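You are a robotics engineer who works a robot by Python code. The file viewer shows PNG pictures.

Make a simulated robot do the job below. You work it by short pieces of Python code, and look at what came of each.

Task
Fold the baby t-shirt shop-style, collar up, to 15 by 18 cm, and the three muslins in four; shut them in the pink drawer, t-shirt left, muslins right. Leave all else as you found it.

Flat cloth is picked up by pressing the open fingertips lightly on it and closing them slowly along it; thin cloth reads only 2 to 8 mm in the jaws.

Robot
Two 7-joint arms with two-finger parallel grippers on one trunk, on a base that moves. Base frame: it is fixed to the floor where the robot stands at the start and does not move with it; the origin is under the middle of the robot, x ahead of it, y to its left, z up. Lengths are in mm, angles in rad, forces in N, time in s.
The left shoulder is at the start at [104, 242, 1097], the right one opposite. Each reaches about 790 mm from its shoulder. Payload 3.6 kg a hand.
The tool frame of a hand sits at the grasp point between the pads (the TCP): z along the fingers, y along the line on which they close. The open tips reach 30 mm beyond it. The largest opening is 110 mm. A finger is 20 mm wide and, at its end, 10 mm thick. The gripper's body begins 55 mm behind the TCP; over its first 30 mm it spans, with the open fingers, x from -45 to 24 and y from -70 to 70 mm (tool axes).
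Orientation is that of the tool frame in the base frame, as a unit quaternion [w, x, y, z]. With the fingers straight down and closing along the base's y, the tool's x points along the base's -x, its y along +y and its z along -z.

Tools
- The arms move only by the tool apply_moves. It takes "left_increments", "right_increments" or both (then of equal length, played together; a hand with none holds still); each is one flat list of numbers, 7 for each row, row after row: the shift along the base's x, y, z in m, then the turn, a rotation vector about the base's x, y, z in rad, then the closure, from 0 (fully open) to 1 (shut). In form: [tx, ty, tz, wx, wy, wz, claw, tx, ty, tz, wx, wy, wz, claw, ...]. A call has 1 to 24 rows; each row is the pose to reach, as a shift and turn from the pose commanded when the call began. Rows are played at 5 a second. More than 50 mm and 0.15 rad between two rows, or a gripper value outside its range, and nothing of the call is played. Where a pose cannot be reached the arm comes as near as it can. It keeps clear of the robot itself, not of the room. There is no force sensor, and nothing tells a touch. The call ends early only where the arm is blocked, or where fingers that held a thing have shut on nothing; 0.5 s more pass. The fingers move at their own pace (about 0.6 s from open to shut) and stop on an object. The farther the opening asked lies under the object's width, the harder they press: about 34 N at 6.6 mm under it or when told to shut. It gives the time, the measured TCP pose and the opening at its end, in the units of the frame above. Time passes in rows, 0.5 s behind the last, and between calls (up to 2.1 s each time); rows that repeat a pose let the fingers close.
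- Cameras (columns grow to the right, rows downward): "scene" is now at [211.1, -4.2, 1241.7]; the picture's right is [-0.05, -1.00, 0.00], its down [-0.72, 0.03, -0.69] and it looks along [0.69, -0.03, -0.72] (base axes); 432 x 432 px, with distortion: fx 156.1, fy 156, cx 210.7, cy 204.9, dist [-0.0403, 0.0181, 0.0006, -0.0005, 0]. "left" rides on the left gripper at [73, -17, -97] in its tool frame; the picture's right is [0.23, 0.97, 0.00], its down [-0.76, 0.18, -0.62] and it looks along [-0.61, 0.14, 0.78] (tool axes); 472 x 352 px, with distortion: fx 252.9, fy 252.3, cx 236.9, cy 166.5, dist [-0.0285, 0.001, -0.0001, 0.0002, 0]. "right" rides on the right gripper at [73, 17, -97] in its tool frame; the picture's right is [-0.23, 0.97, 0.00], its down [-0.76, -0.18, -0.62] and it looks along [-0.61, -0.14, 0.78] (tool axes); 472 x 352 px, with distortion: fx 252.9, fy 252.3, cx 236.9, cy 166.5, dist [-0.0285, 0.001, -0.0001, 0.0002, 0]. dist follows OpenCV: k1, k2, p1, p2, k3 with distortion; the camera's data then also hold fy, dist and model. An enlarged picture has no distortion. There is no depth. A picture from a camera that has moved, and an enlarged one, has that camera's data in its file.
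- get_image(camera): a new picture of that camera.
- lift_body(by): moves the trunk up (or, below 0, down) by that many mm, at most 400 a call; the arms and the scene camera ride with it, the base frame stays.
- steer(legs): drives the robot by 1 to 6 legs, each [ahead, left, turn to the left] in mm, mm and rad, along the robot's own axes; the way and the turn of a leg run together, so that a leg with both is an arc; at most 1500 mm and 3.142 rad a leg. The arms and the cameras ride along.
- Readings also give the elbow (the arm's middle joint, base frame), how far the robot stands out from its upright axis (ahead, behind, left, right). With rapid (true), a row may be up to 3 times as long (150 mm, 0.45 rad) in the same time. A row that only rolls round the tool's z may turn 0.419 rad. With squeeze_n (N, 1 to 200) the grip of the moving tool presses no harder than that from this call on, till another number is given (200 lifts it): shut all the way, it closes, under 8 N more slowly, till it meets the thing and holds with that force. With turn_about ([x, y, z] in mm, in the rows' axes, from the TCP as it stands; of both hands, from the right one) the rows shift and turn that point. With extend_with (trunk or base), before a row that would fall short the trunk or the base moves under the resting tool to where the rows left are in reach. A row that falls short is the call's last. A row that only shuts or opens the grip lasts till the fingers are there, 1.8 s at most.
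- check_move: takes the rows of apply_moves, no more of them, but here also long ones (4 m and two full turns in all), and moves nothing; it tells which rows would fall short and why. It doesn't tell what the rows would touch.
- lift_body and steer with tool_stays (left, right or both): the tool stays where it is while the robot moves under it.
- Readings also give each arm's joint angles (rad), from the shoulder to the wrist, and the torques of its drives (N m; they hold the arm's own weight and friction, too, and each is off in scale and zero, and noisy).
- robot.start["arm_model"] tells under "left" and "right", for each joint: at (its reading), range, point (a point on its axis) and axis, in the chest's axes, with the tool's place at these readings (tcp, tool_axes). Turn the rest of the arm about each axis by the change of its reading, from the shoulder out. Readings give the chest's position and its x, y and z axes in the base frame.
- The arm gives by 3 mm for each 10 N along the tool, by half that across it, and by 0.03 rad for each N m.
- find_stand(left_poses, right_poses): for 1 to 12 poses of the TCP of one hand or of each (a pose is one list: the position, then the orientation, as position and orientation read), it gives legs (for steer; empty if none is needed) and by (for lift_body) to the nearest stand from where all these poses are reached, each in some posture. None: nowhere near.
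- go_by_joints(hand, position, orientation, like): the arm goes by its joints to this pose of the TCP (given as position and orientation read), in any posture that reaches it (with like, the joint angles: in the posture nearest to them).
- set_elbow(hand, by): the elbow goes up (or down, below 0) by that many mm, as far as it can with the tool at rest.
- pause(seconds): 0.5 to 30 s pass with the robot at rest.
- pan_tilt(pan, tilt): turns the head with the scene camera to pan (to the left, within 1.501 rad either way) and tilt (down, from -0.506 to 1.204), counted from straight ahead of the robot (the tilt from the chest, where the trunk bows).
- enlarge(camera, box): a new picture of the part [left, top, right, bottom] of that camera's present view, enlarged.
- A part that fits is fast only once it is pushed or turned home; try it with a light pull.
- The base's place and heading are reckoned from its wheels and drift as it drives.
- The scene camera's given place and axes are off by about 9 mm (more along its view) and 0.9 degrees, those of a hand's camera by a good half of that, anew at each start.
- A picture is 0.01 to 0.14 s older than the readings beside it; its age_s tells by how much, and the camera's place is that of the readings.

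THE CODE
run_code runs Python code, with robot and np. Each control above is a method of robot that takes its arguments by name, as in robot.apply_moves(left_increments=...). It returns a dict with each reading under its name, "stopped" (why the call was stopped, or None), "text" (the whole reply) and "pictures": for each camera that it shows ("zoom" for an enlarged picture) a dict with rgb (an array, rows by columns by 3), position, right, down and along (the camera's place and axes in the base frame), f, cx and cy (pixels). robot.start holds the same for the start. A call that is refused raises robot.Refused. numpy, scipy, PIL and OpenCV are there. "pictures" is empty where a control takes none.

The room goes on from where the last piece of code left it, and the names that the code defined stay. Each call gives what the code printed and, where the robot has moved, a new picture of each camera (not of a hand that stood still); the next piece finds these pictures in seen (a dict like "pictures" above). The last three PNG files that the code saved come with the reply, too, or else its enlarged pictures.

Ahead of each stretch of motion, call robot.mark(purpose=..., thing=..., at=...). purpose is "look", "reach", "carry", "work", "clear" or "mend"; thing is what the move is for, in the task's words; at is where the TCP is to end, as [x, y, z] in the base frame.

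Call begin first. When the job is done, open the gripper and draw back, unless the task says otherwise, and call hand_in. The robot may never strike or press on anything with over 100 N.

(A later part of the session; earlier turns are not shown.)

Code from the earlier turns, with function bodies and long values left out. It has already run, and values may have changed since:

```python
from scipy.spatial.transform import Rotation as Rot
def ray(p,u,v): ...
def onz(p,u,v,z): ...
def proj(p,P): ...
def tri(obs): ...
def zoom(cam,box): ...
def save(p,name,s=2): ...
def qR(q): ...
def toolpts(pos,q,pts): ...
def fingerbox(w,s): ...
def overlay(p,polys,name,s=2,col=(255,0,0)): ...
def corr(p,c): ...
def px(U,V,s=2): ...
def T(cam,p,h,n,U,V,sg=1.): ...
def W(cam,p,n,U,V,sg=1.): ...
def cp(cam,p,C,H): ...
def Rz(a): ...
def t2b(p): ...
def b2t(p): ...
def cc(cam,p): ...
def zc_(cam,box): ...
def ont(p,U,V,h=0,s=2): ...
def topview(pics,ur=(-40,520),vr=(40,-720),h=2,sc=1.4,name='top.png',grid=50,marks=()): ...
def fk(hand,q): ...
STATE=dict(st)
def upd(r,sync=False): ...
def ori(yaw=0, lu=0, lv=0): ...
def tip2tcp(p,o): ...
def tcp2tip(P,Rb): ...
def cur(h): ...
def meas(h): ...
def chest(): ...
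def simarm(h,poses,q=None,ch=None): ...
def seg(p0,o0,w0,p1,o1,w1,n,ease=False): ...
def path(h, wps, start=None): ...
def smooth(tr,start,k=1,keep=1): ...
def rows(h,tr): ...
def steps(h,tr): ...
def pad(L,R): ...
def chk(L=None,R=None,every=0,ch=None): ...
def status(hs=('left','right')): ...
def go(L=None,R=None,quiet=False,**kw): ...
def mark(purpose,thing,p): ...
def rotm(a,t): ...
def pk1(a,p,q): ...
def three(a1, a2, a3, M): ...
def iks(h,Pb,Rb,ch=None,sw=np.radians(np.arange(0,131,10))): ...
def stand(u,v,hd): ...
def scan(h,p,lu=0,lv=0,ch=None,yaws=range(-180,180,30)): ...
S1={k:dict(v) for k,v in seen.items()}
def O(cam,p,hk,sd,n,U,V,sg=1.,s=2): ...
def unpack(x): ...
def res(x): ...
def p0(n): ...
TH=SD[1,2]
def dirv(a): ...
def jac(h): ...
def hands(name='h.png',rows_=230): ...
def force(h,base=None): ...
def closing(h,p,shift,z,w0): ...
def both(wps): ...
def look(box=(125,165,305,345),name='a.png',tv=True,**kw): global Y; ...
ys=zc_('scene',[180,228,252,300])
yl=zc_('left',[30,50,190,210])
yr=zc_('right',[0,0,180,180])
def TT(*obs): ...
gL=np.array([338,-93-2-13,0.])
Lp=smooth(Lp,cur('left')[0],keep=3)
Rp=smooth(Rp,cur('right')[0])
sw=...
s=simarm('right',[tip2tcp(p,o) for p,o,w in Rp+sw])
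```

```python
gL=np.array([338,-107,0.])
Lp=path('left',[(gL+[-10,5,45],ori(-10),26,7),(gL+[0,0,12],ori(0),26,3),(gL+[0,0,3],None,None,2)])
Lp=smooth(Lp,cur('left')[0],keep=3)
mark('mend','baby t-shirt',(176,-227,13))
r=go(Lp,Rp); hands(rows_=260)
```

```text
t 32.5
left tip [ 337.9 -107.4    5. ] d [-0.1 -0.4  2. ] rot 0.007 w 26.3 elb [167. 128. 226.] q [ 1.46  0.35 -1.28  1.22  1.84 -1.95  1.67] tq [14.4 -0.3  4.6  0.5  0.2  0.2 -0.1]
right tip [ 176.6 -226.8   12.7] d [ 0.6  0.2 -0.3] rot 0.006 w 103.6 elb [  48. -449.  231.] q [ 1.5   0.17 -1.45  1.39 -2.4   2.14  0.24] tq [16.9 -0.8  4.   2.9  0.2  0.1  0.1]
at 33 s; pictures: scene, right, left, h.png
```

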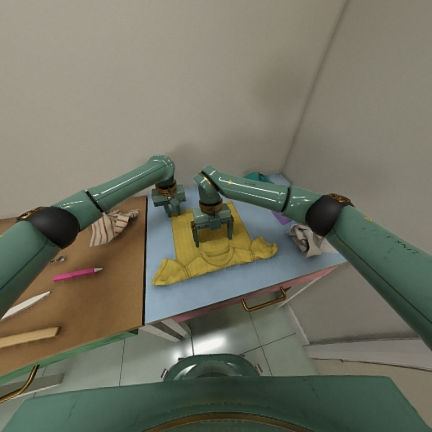

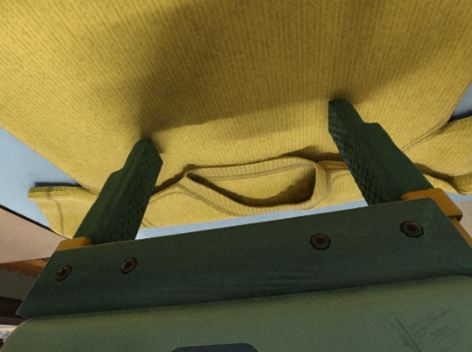

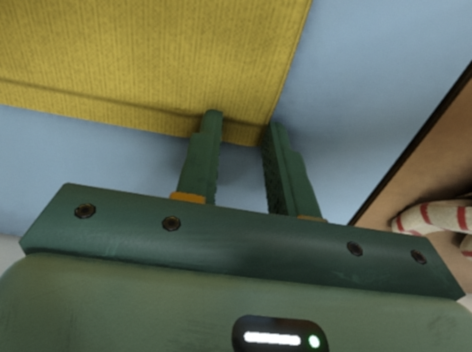

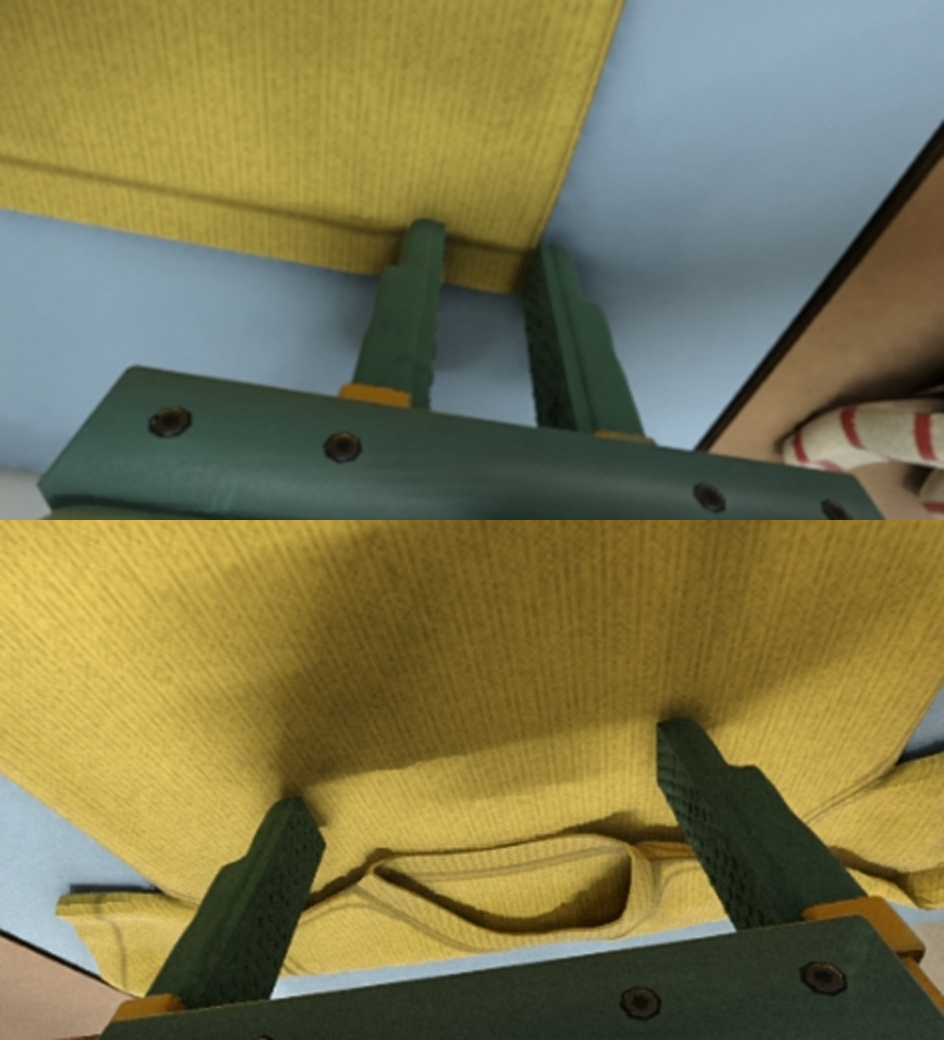

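```python
pl=cc('left',robot.get_image(camera='left')['pictures']['left']); print(ont(pl,518,293,4),ont(pl,200,238,4),ont(pl,444,222,5),ont(pl,541,244,5))
sw=path('right',[((150,-227,11.5),None,None,2),((95,-227,11.5),ori(-180,15),None,5),((25,-227,12),ori(-180,0),None,6),((14,-227,22),None,None,1)])
mark('mend','baby t-shirt',(14,-227,22))
r=go(None,sw); look(); save(robot.get_image(camera='right')['pictures']['right'],'b.png')
```

```text
[346.8 -95.1   4. ] [ 348.5 -192.3    4. ] [ 327.3 -122.4    5. ] [328.  -93.4   5. ]
t 35.8
right tip [  14.5 -226.9   21.9] d [ 0.5  0.1 -0.1] rot 0.002 w 103.6 elb [  14. -516.  224.] q [ 1.47  0.41 -1.59  2.31 -2.59  2.05  0.97] tq [12.1 -0.4  3.6  2.7  0.   0.   0.1]
at 36 s; pictures: scene, right, a.png, top.png, b.png
```

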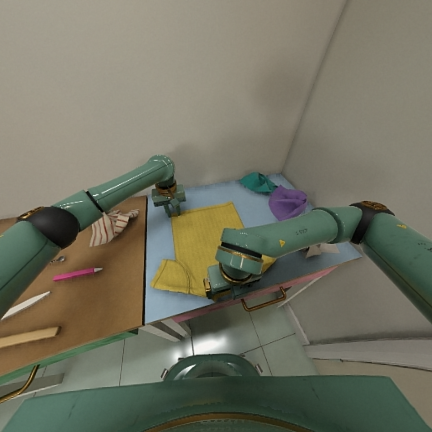

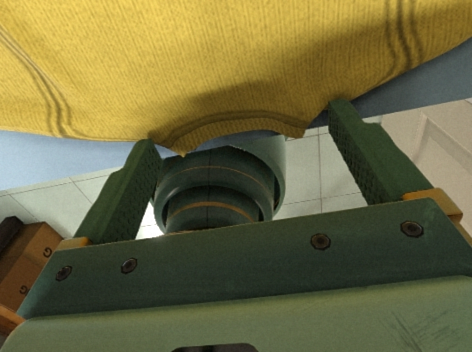

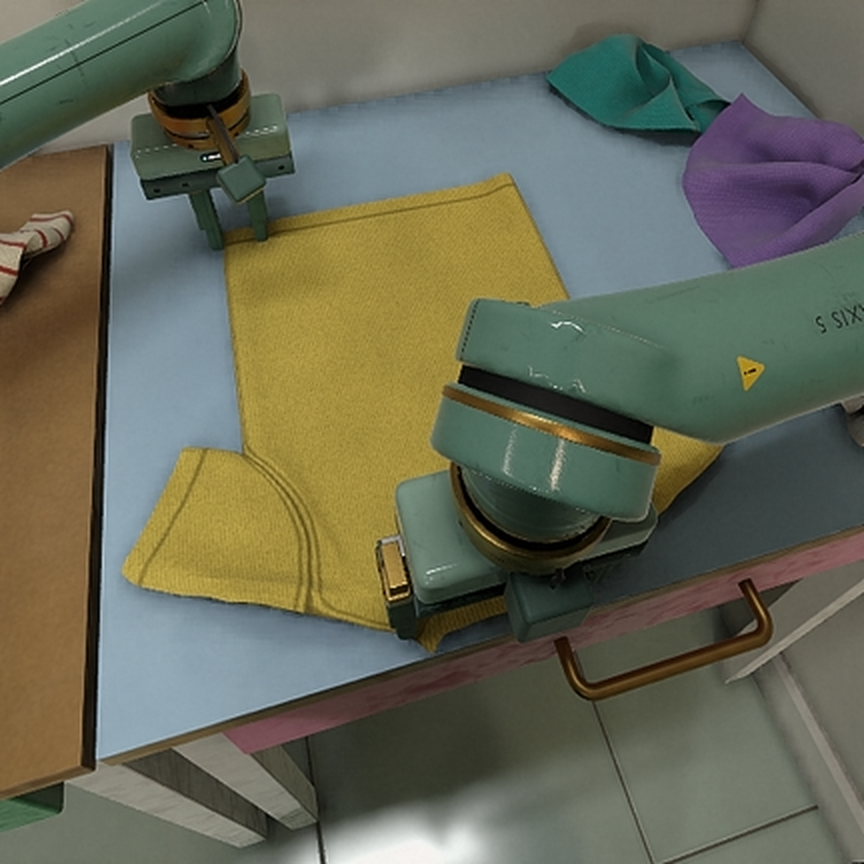

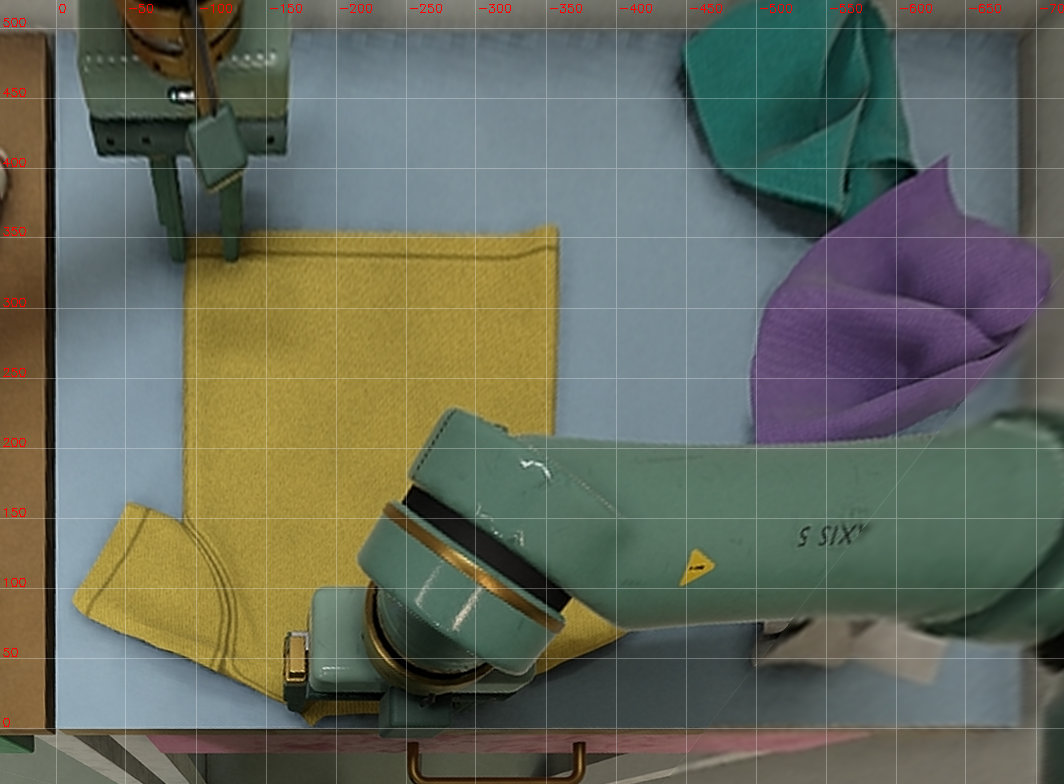

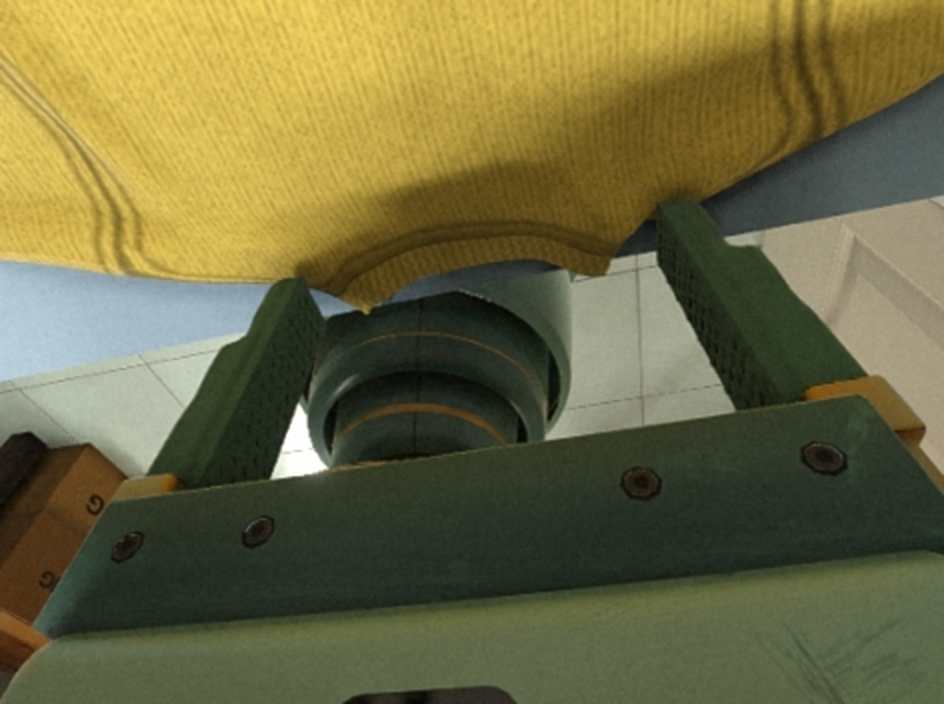

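```python
gR=np.array([96,-35,0.])
Rp=path('right',[((40,-190,60),None,70,3),(gR+[-3,-12,45],None,28,6),(gR+[0,0,12],None,28,3),(gR+[0,0,4],None,None,2)]); Rp=smooth(Rp,cur('right')[0],keep=3)
chk(None,Rp)
def arc(p0,p1,hgt,o0,o1,n,w=0,lag=1.):
    p0=np.array(p0,float);p1=np.array(p1,float); rv=(o1*o0.inv()).as_rotvec(); out=[]
    for i in range(1,n+1):
        s=i/n; a=np.pi*s; f=(1-np.cos(a))/2
        p=p0*(1-f)+p1*f; p[2]+=hgt*np.sin(a); out.append((p,Rot.from_rotvec(rv*s**lag)*o0,w))
    return out
fL=arc((338,-118,6),(338,-169,25),20,ori(0),ori(0,-20,-35),14)
fR=arc((96,-47,7),(96,-246,25),72,ori(-180),ori(-180,0,-42),14)
s=simarm('right',[tip2tcp(p,o) for p,o,w in Rp+fR]); print([(x[1].round().tolist(),round(x[3],1)) for x in s[13::2]],s[-1][0],s[-1][1])
s=simarm('left',[tip2tcp(p,o) for p,o,w in fL]); print([(x[1].round().tolist(),round(x[3],1)) for x in s[1::3]],s[-1][0])
print(robot.check_move(left_increments=rows('left',[(*cur('left'),26)]*4+fL),right_increments=rows('right',[Rp[i] for i in (2,8,11,13)]+fR))['text'])
```

```text
right 14 rows; step 26 mm 0.000 rad | err max 0.0 elbow v min -503 z min 221 end [  55. -321.  221.] [ 1.46 -0.24 -1.59  1.52 -2.56  1.97  0.88] dq max 0.11
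every row is in reach
[([55.0, -321.0, 221.0], np.float64(0.0)), ([59.0, -365.0, 225.0], np.float64(0.0)), ([53.0, -410.0, 222.0], np.float64(0.0)), ([35.0, -463.0, 212.0], np.float64(0.0)), ([1.0, -516.0, 197.0], np.float64(0.0)), ([-43.0, -557.0, 180.0], np.float64(0.0)), ([-85.0, -580.0, 163.0], np.float64(0.0)), ([-116.0, -586.0, 145.0], np.float64(0.0))] [ 0.937  0.745 -0.966  2.048 -2.06   1.465  0.367] [-115.701 -585.647  145.141]
[([170.0, 104.0, 237.0], np.float64(0.0)), ([172.0, 74.0, 252.0], np.float64(0.0)), ([166.0, 34.0, 261.0], np.float64(0.0)), ([152.0, -7.0, 261.0], np.float64(0.0)), ([131.0, -44.0, 251.0], np.float64(0.0))] [ 1.575 -0.214 -1.652  0.709  1.714 -2.282  1.983]
every row is in reach
at 36 s; pictures: scene
```

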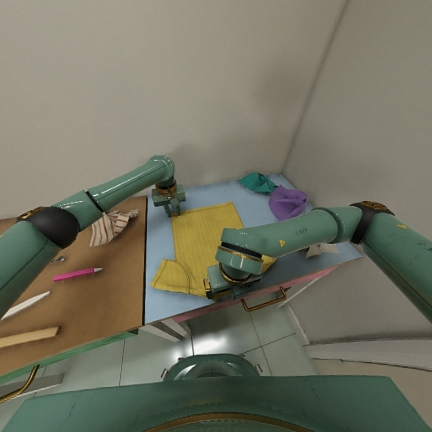

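```python
mark('reach','baby t-shirt',gR)
r=go(None,Rp); hands(rows_=240)
```

```text
t 38.8
right tip [ 96.5 -34.5   5.9] d [0.5 0.5 1.9] rot 0.003 w 28.5 elb [  59. -321.  232.] q [ 1.5  -0.24 -1.62  1.52 -2.49  1.93  0.91] tq [11.  -1.3  2.8  2.3  0.1  0.2  0.2]
at 39 s; pictures: scene, right, h.png
```

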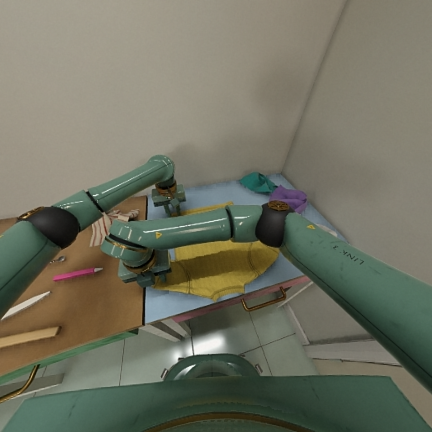

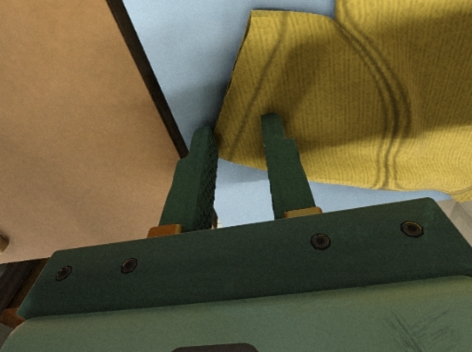

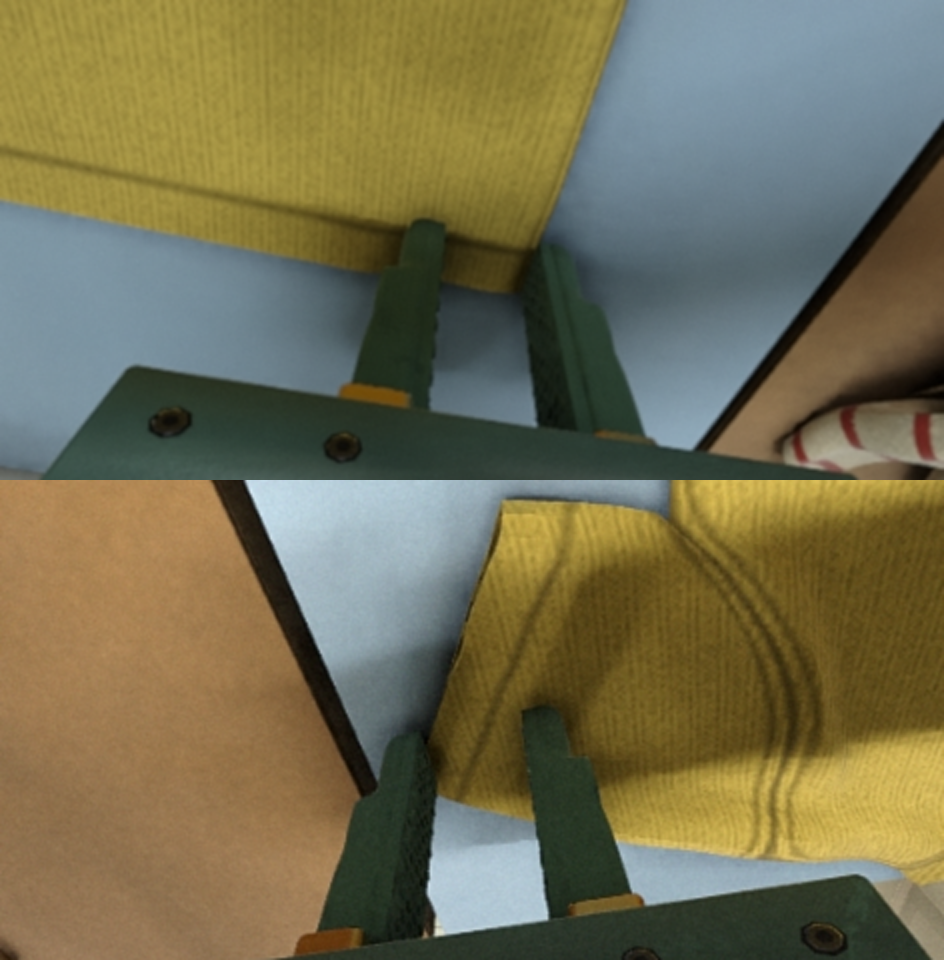

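```python
mark('work','baby t-shirt',(338,-116,2))
r=go(closing('left',gL,[0,-9,0],2,26),closing('right',gR,[0,-9,0],3,28)); hands(rows_=240)
```

```text
t 39.9
left tip [ 337.6 -115.4    5.6] d [-0.4  0.6  3.6] rot 0.006 w 3.3 elb [168. 120. 227.] q [ 1.46  0.32 -1.28  1.19  1.84 -1.95  1.67] tq [13.2 -1.   4.1  1.   0.2  0.4 -0.1]
right tip [ 96.3 -42.6   5.9] d [0.3 1.4 2.9] rot 0.005 w 2.2 elb [  60. -331.  231.] q [ 1.5  -0.21 -1.62  1.55 -2.49  1.92  0.92] tq [10.8 -1.3  1.6  1.2  0.1  0.3  0.1]
at 40 s; pictures: scene, right, left, h.png
```

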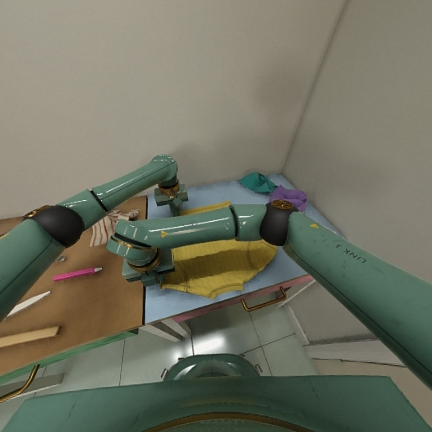

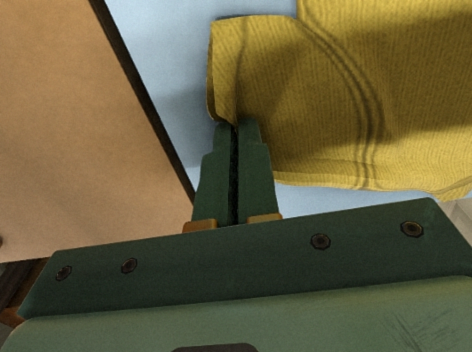

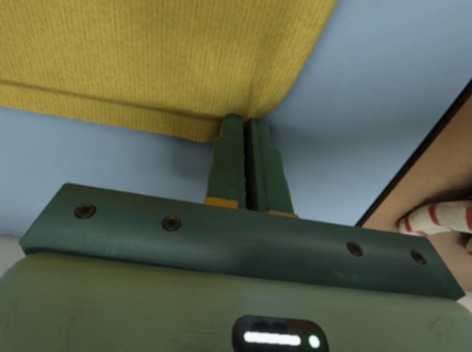

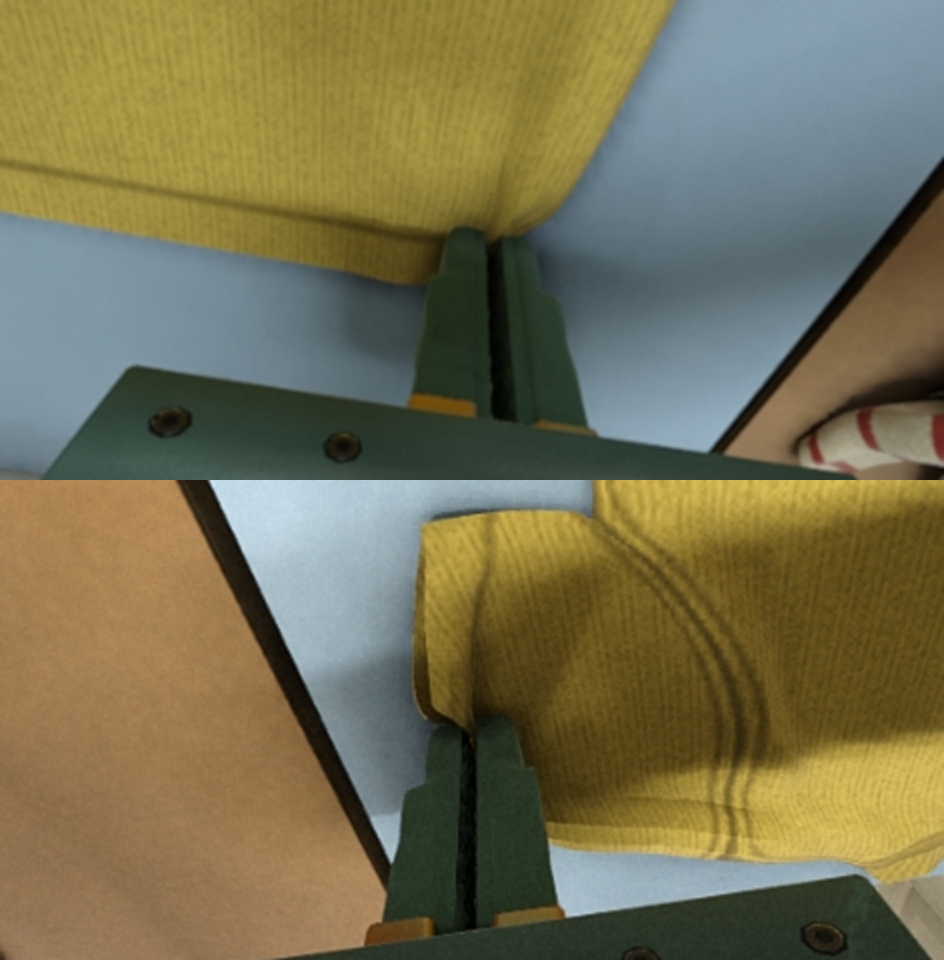

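```python
fL=arc((338,-116,6),(338,-172,25),22,ori(0),ori(0,-20,-35),14)
fR=arc((96,-44,7),(96,-248,25),72,ori(-180),ori(-180,0,-42),14)
mark('work','baby t-shirt',(96,-248,25))
r=go(fL,fR); look(); hands(rows_=240)
```

```text
t 43.3
left tip [ 338.1 -172.1   25.6] d [ 0.1 -0.1  0.6] rot 0.004 w 3.0 elb [130. -48. 252.] q [ 1.58 -0.22 -1.65  0.69  1.72 -2.28  1.98] tq [18.2 -1.1  4.  -0.5 -0.5 -0.5 -0.1]
right tip [  96.8 -247.8   24.1] d [ 0.8  0.2 -0.9] rot 0.003 w 2.2 elb [-112. -593.  157.] q [ 0.99  0.78 -1.04  2.05 -2.01  1.4   0.39] tq [11.9  2.9  3.5  4.8  0.3 -0.1  0.1]
at 43 s; pictures: scene, right, left, a.png, top.png, h.png
```

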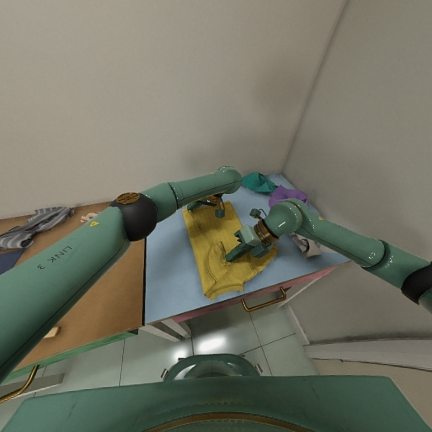

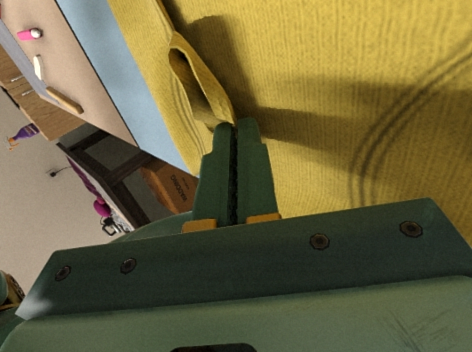

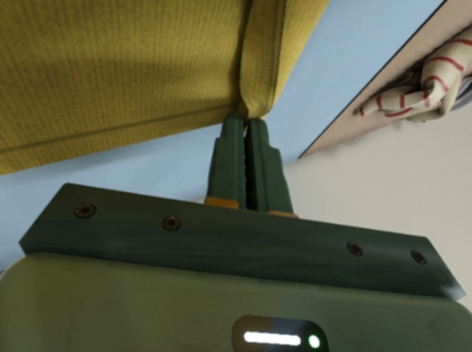

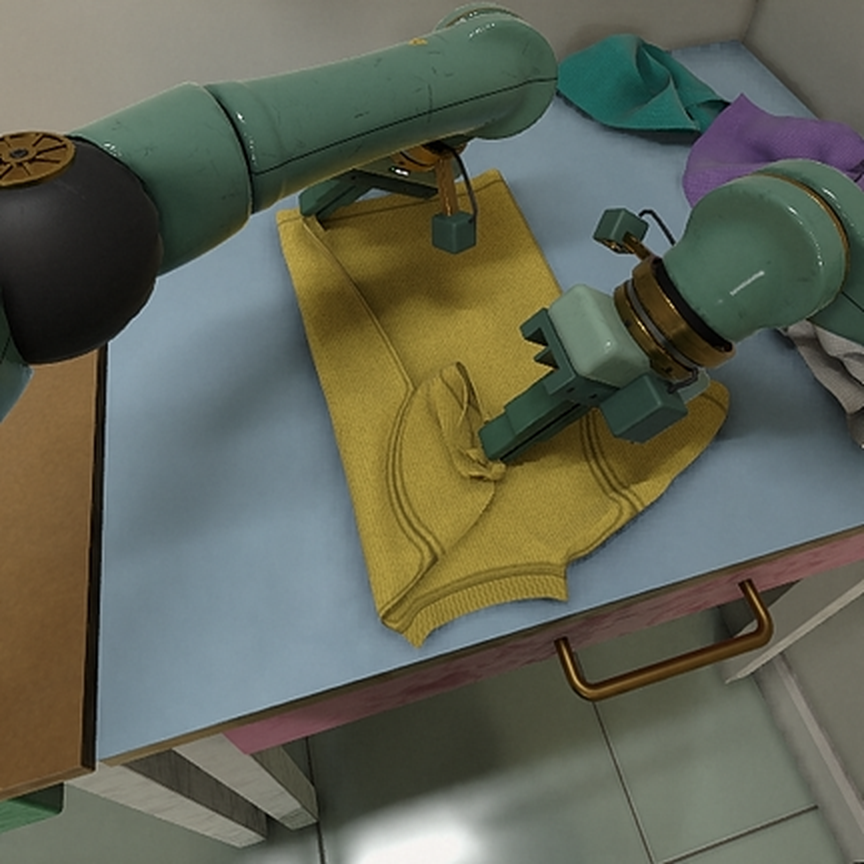

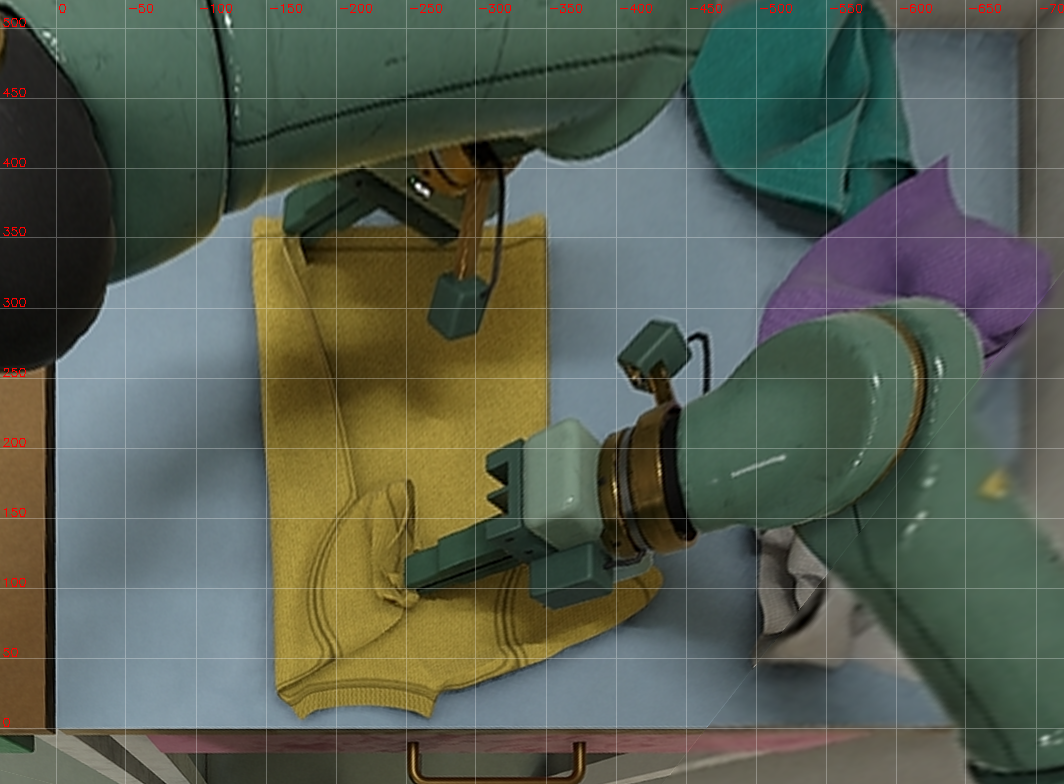

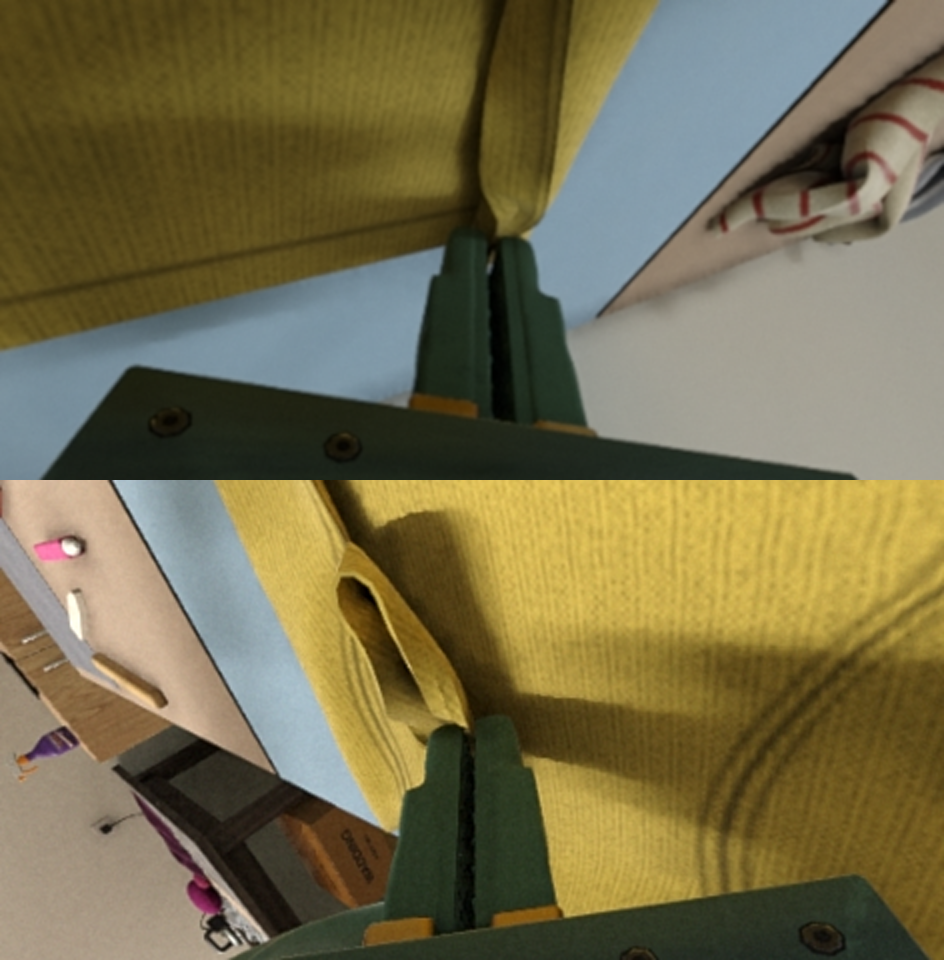

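```python
mark('clear','baby t-shirt',(96,-330,90))
Lp=path('left',[((338,-176,24),None,None,2),((338,-177,24),None,22,1),((338,-179,24),None,22,2),((336,-205,26),None,None,2),((325,-235,75),ori(0,-18,-15),26,4),((310,-260,95),ori(0,-14,0),26,3)])
Rp=path('right',[((96,-235,25),None,None,2),((96,-236,25),None,22,1),((96,-238,25),None,22,2),((96,-272,27),None,None,2),((100,-320,75),ori(-180,0,-18),28,4),((110,-360,95),ori(-180),28,3)])
chk(Lp,Rp)
z3c=cc('scene',S1['scene'])
print([b2t(onz(z3c,u,v,0)).round() for u,v in [(168.5,301.5),(172,300),(177.5,298.5),(181.5,297)]])
```

```text
left 14 rows; step 15 mm 0.090 rad | err max 7.5 elbow v min -87 z min 251 end [160.  10. 268.] [ 1.61 -0.02 -1.28  1.13  1.72 -2.07  1.99] dq max 0.18
right 14 rows; step 17 mm 0.105 rad | err max 0.1 elbow v min -612 z min 153 end [ -45. -602.  283.] [ 1.63  0.76 -1.38  2.1  -2.36  2.09  0.39] dq max 0.11
left hand would fall short: row 7 (row 7: joint 2 at its end (1 is at the shoulder); short by 7.0 mm and 0.0 rad; another posture of the arm reaches the last pose; with extend_with the robot looks for a place from which the rows are in reach)
[array([  12.,   45., -774.]), array([  14.,   20., -774.]), array([  11.,  -19., -774.]), array([  12.,  -48., -774.])]
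at 43 s; pictures: scene
```

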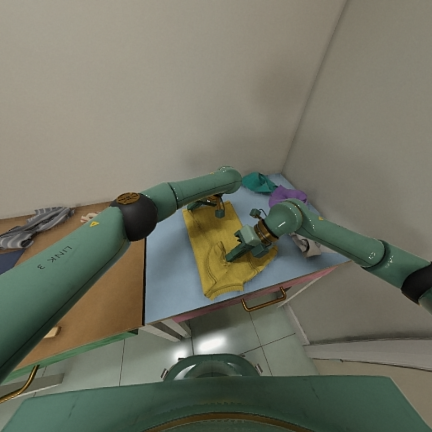

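```python
Lp=path('left',[((338,-176,24),None,None,2),((338,-177,24),None,22,1),((338,-179,24),None,22,2),((336,-203,24),ori(0,-21,-26),None,2),((325,-235,75),ori(0,-18,-10),26,4),((310,-260,95),ori(0,-14,0),26,3)])
Rp=path('right',[((96,-235,25),None,None,2),((96,-236,25),None,22,1),((96,-238,25),None,22,2),((96,-272,26),ori(-180,0,-36),None,2),((100,-310,75),ori(-180,0,-14),28,4),((115,-345,95),ori(-180),28,3)])
chk(Lp,Rp)
r=go(Lp,Rp); look()
```

```text
left 14 rows; step 15 mm 0.078 rad | err max 0.1 elbow v min -60 z min 251 end [164.  13. 283.] [ 1.67 -0.01 -1.38  1.13  1.77 -1.98  1.98] dq max 0.09
right 14 rows; step 16 mm 0.096 rad | err max 0.1 elbow v min -604 z min 153 end [ -33. -592.  284.] [ 1.64  0.71 -1.4   2.08 -2.36  2.08  0.43] dq max 0.10
every row is in reach
t 46.8
left tip [ 310.5 -260.    94.9] d [ 0.5 -0.  -0.1] rot 0.004 w 25.2 elb [164.  13. 281.] q [ 1.66 -0.01 -1.36  1.13  1.77 -2.    1.98] tq [17.5 -1.1  6.6  0.5 -0.3 -0.1 -0.1]
right tip [ 116.3 -345.4   94.7] d [ 1.3 -0.4 -0.3] rot 0.005 w 28.1 elb [ -33. -592.  286.] q [ 1.65  0.71 -1.4   2.08 -2.36  2.07  0.43] tq [14.2  1.2  4.4  1.1  0.   0.   0.2]
at 47 s; pictures: scene, right, left, a.png, top.png
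```

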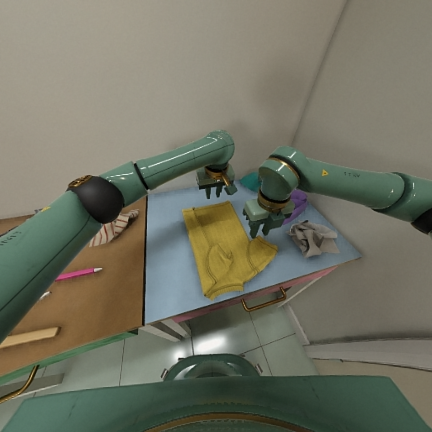

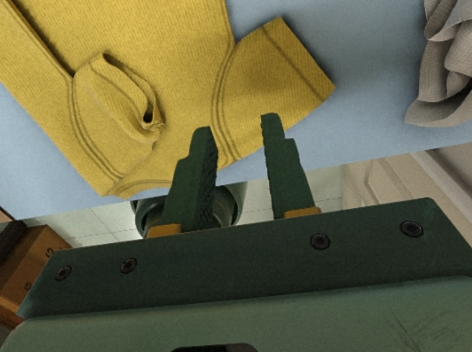

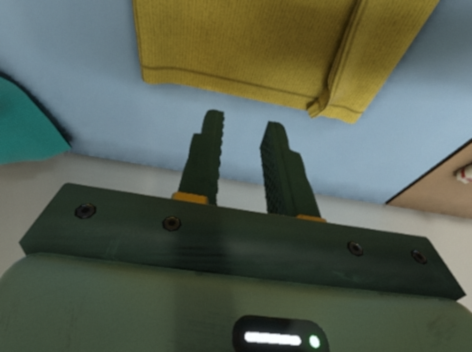

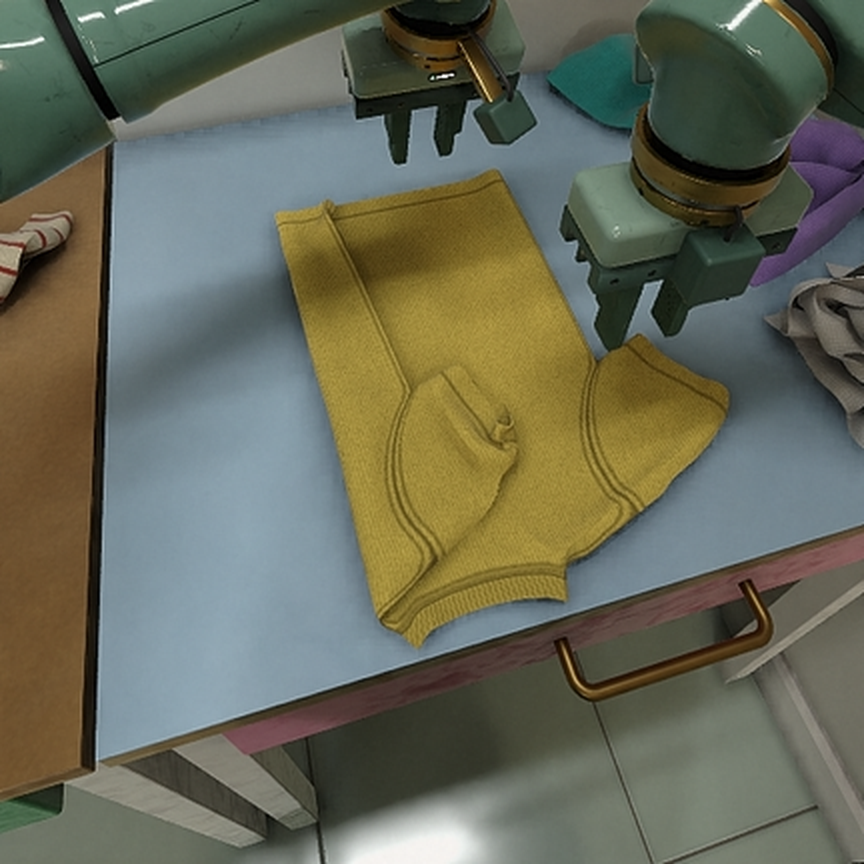

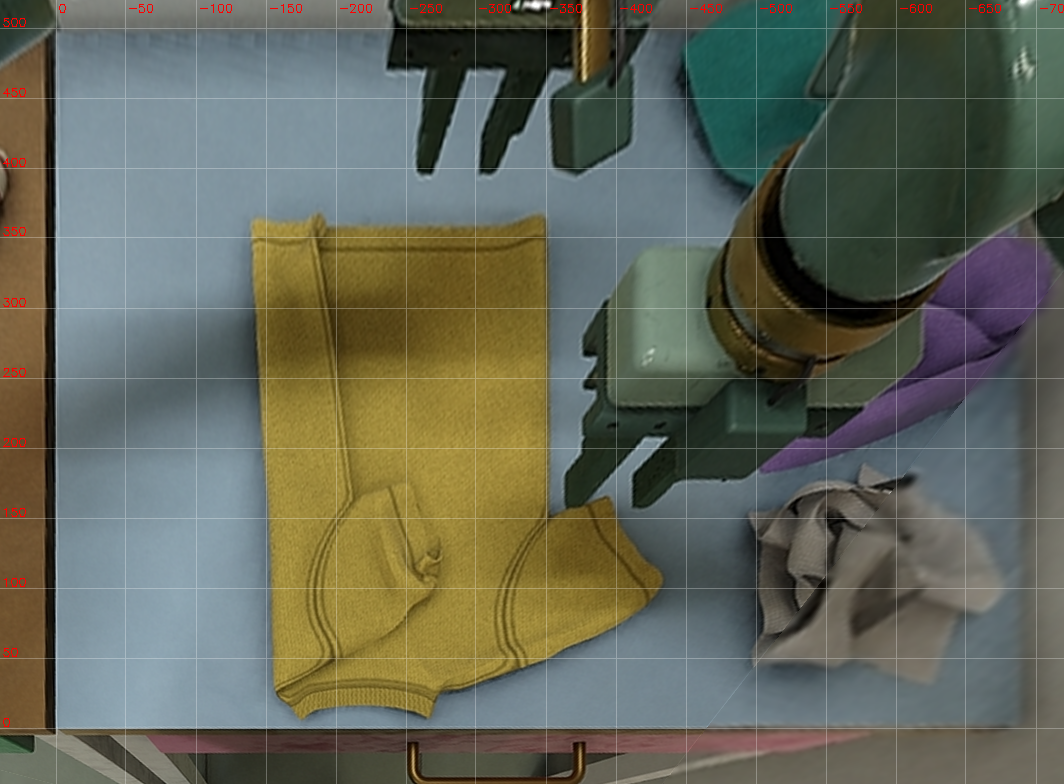

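```python
def basepose():
    x,y,a=STATE['robot x, y, heading']; p=b2t([x,y,0]); return p[0],p[1],a-TH
def leg_to(u,v,hd):
    u0,v0,h0=basepose(); d=Rz(-(h0+hd)/2).apply([u-u0,v-v0,0]); return [float(d[0]),float(d[1]),float(hd-h0)]
print(basepose(),leg_to(-264,-110,-0.33))
mark('reach','baby t-shirt',(310,-320,95))
r=robot.steer(legs=[leg_to(-264,-110,-0.33)]); upd(r,True); print(r['stopped'],basepose()); status()
look(box=(100,160,340,400))
```

```text
(np.float64(-283.4854299812943), np.float64(-98.95314597809289), np.float64(-0.22043004724471554)) [21.754156017334775, -5.335884304471553, -0.10956995275528447]
None (np.float64(-261.96832737753977), np.float64(-114.20353271218919), np.float64(-0.33343004724471553))
left tip [ 308.7 -334.5   95.8] d [0. 0. 0.] rot 0.000 w 25.2 elb [192. -48. 281.] q [ 1.66 -0.01 -1.37  1.14  1.77 -2.    1.98] tq [16.5 -0.9  6.5  0.9 -0.4  0.  -0.1]
right tip [ 106.4 -398.6   94.9] d [0. 0. 0.] rot 0.000 w 28.1 elb [ -68. -628.  286.] q [ 1.65  0.71 -1.4   2.09 -2.35  2.07  0.43] tq [13.8  0.6  3.9  0.7 -0.2  0.   0.1]
at 48 s; pictures: scene, right, left, a.png, top.png
```

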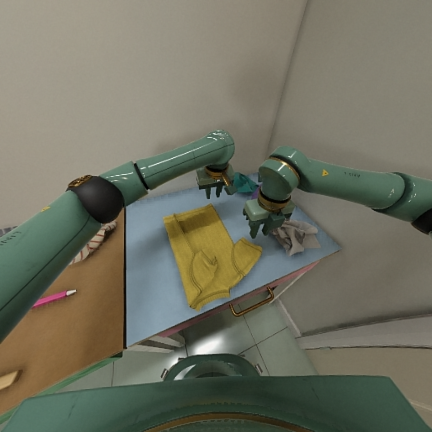

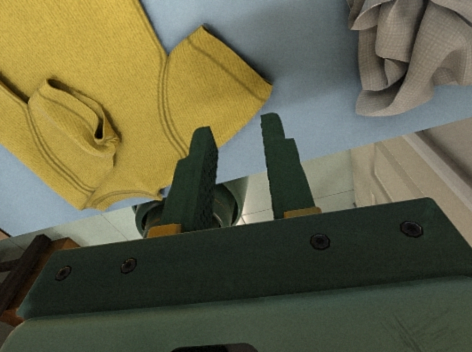

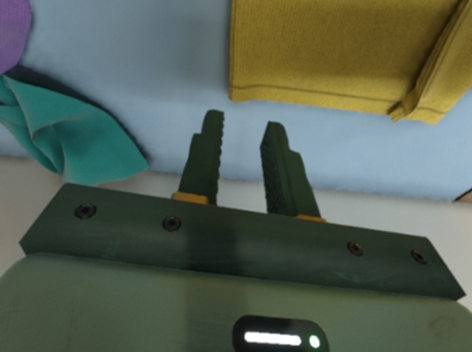

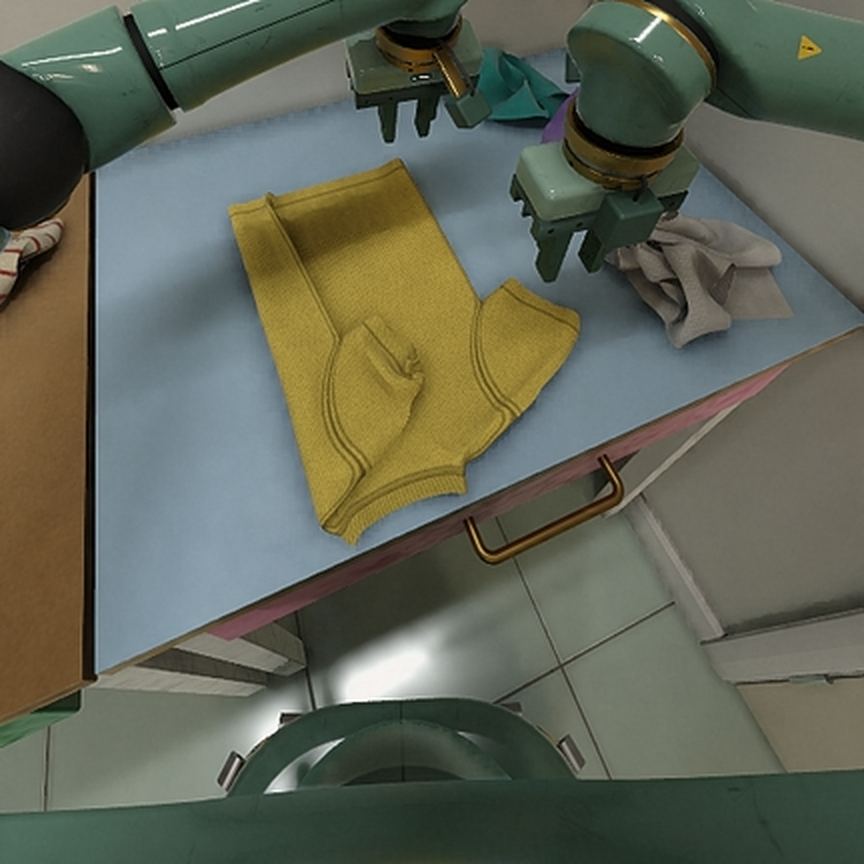

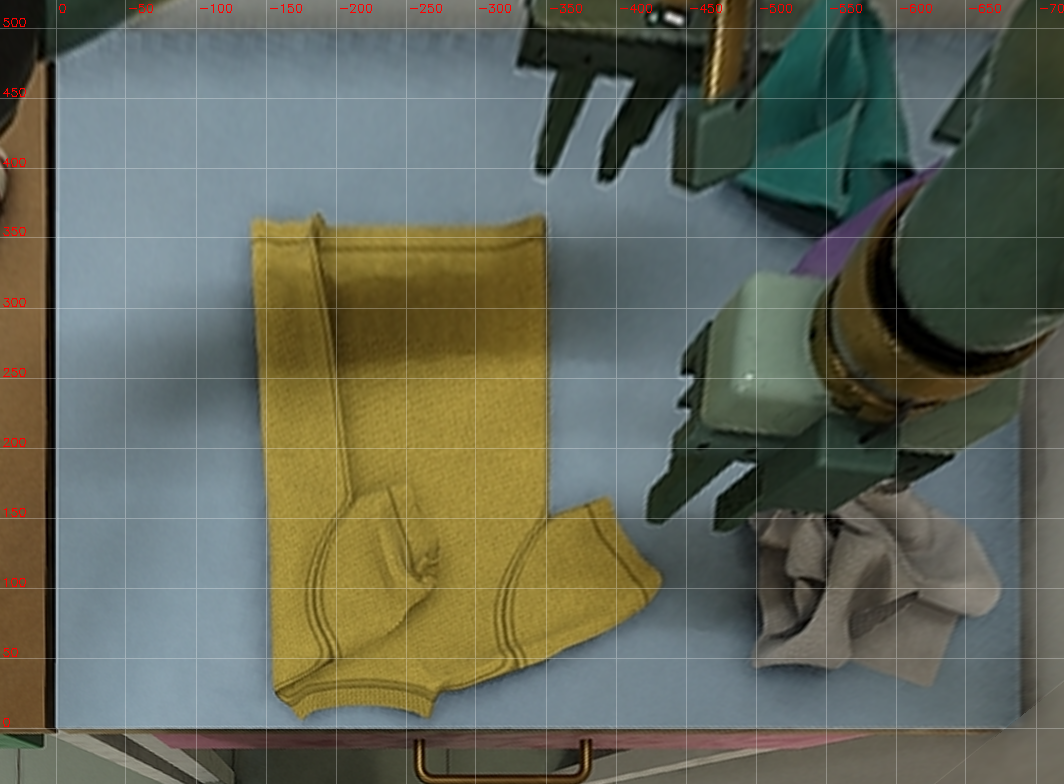

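```python
def hc(h): return cc(h,robot.get_image(camera=h)['pictures'][h])
pl=hc('left');pr=hc('right')
topview([pl],ur=(280,400),vr=(-120,-420),sc=3,grid=20,name='a.png',h=5)
topview([pr],ur=(20,200),vr=(-180,-480),sc=3,grid=20,name='b.png',h=5)
gL=np.array([338,-335,0.]); gR=np.array([104,-414,0.])
Lp=path('left',[(gL+[-6,0,40],ori(0,-10),26,3),(gL+[0,0,14],None,26,2),(gL+[0,0,4],None,None,2)])
Rp=path('right',[(gR+[0,2,40],ori(-180,0,3),28,3),(gR+[0,0,13],ori(-180),28,2),(gR+[0,0,4],None,None,2)])
chk(Lp,Rp,every=2)
fL=arc((338,-326,6),(338,-266,25),26,ori(0,-10),ori(0,-5,45),14)
fR=arc((104,-405,7),(104,-232,30),80,ori(-180),ori(-180,0,45),14)
chk(Lp+fL,Rp+fR,every=3)
```

```text
left 7 rows; step 20 mm 0.044 rad | err max 0.1 elbow v min -78 z min 244 end [168. -78. 244.] [ 1.53 -0.13 -1.37  0.75  1.6  -1.76  1.75] dq max 0.11
    [ 316. -335.   77.] [ 1.63 -0.03 -1.36  1.05  1.74 -1.96  1.94] [188. -54. 273.] 0.0
    [ 332. -335.   40.] [ 1.58 -0.1  -1.36  0.85  1.68 -1.87  1.84] [177. -70. 259.] 0.0
    [ 338. -335.   14.] [ 1.55 -0.12 -1.37  0.76  1.62 -1.78  1.77] [170. -77. 249.] 0.0
    [ 338. -335.    4.] [ 1.53 -0.13 -1.37  0.75  1.6  -1.76  1.75] [168. -78. 244.] 0.1
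right 7 rows; step 19 mm 0.040 rad | err max 0.0 elbow v min -631 z min 242 end [ -87. -630.  242.] [ 1.47  0.75 -1.5   2.03 -2.46  1.87  0.35] dq max 0.05
    [ 106. -403.   77.] [ 1.62  0.72 -1.44  2.08 -2.39  2.04  0.4 ] [ -71. -628.  279.] 0.0
    [ 104. -412.   40.] [ 1.57  0.72 -1.51  2.07 -2.45  1.98  0.35] [ -75. -628.  265.] 0.0
    [ 104. -414.   13.] [ 1.49  0.75 -1.49  2.04 -2.44  1.88  0.35] [ -87. -631.  246.] 0.0
    [ 104. -414.    4.] [ 1.47  0.75 -1.5   2.03 -2.46  1.87  0.35] [ -87. -630.  242.] 0.0
every row is in reach
left 21 rows; step 20 mm 0.056 rad | err max 0.1 elbow v min -78 z min 160 end [174. 138. 160.] [ 1.14  0.53 -1.01  1.52  1.59 -1.12  1.35] dq max 0.17
    [ 316. -335.   77.] [ 1.63 -0.03 -1.36  1.05  1.74 -1.96  1.94] [188. -54. 273.] 0.0
    [ 335. -335.   27.] [ 1.56 -0.11 -1.36  0.81  1.64 -1.83  1.81] [174. -73. 254.] 0.0
    [ 338. -335.    4.] [ 1.53 -0.13 -1.37  0.75  1.6  -1.76  1.75] [168. -78. 244.] 0.1
    [ 338. -319.   24.] [ 1.5   0.09 -1.32  1.09  1.61 -1.7   1.8 ] [196. -14. 235.] 0.0
    [ 338. -303.   39.] [ 1.45  0.26 -1.24  1.31  1.6  -1.58  1.77] [205.  39. 222.] 0.0
    [ 338. -283.   43.] [ 1.35  0.41 -1.16  1.46  1.58 -1.43  1.67] [201.  88. 202.] 0.0
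    [ 338. -269.   35.] [ 1.23  0.5  -1.07  1.53  1.57 -1.25  1.5 ] [186. 124. 178.] 0.0
right 21 rows; step 25 mm 0.056 rad | err max 0.0 elbow v min -631 z min 242 end [  64. -337.  305.] [ 1.79 -0.36 -2.01  1.5  -2.57  2.5   0.55] dq max 0.10
    [ 106. -403.   77.] [ 1.62  0.72 -1.44  2.08 -2.39  2.04  0.4 ] [ -71. -628.  279.] 0.0
    [ 104. -413.   26.] [ 1.53  0.74 -1.5   2.05 -2.45  1.93  0.35] [ -81. -630.  255.] 0.0
    [ 104. -414.    4.] [ 1.47  0.75 -1.5   2.03 -2.46  1.87  0.35] [ -87. -630.  242.] 0.0
    [ 104. -386.   59.] [ 1.67  0.58 -1.57  2.08 -2.51  2.12  0.43] [ -37. -602.  284.] 0.0
    [ 104. -338.   94.] [ 1.81  0.32 -1.64  2.02 -2.52  2.32  0.51] [  18. -541.  321.] 0.0
    [ 104. -281.   96.] [ 1.87  0.02 -1.74  1.86 -2.53  2.44  0.56] [  55. -455.  338.] 0.0
    [ 104. -241.   64.] [ 1.85 -0.24 -1.88  1.65 -2.55  2.49  0.56] [  66. -376.  326.] 0.0
every row is in reach
at 48 s; pictures: scene, a.png, b.png
```

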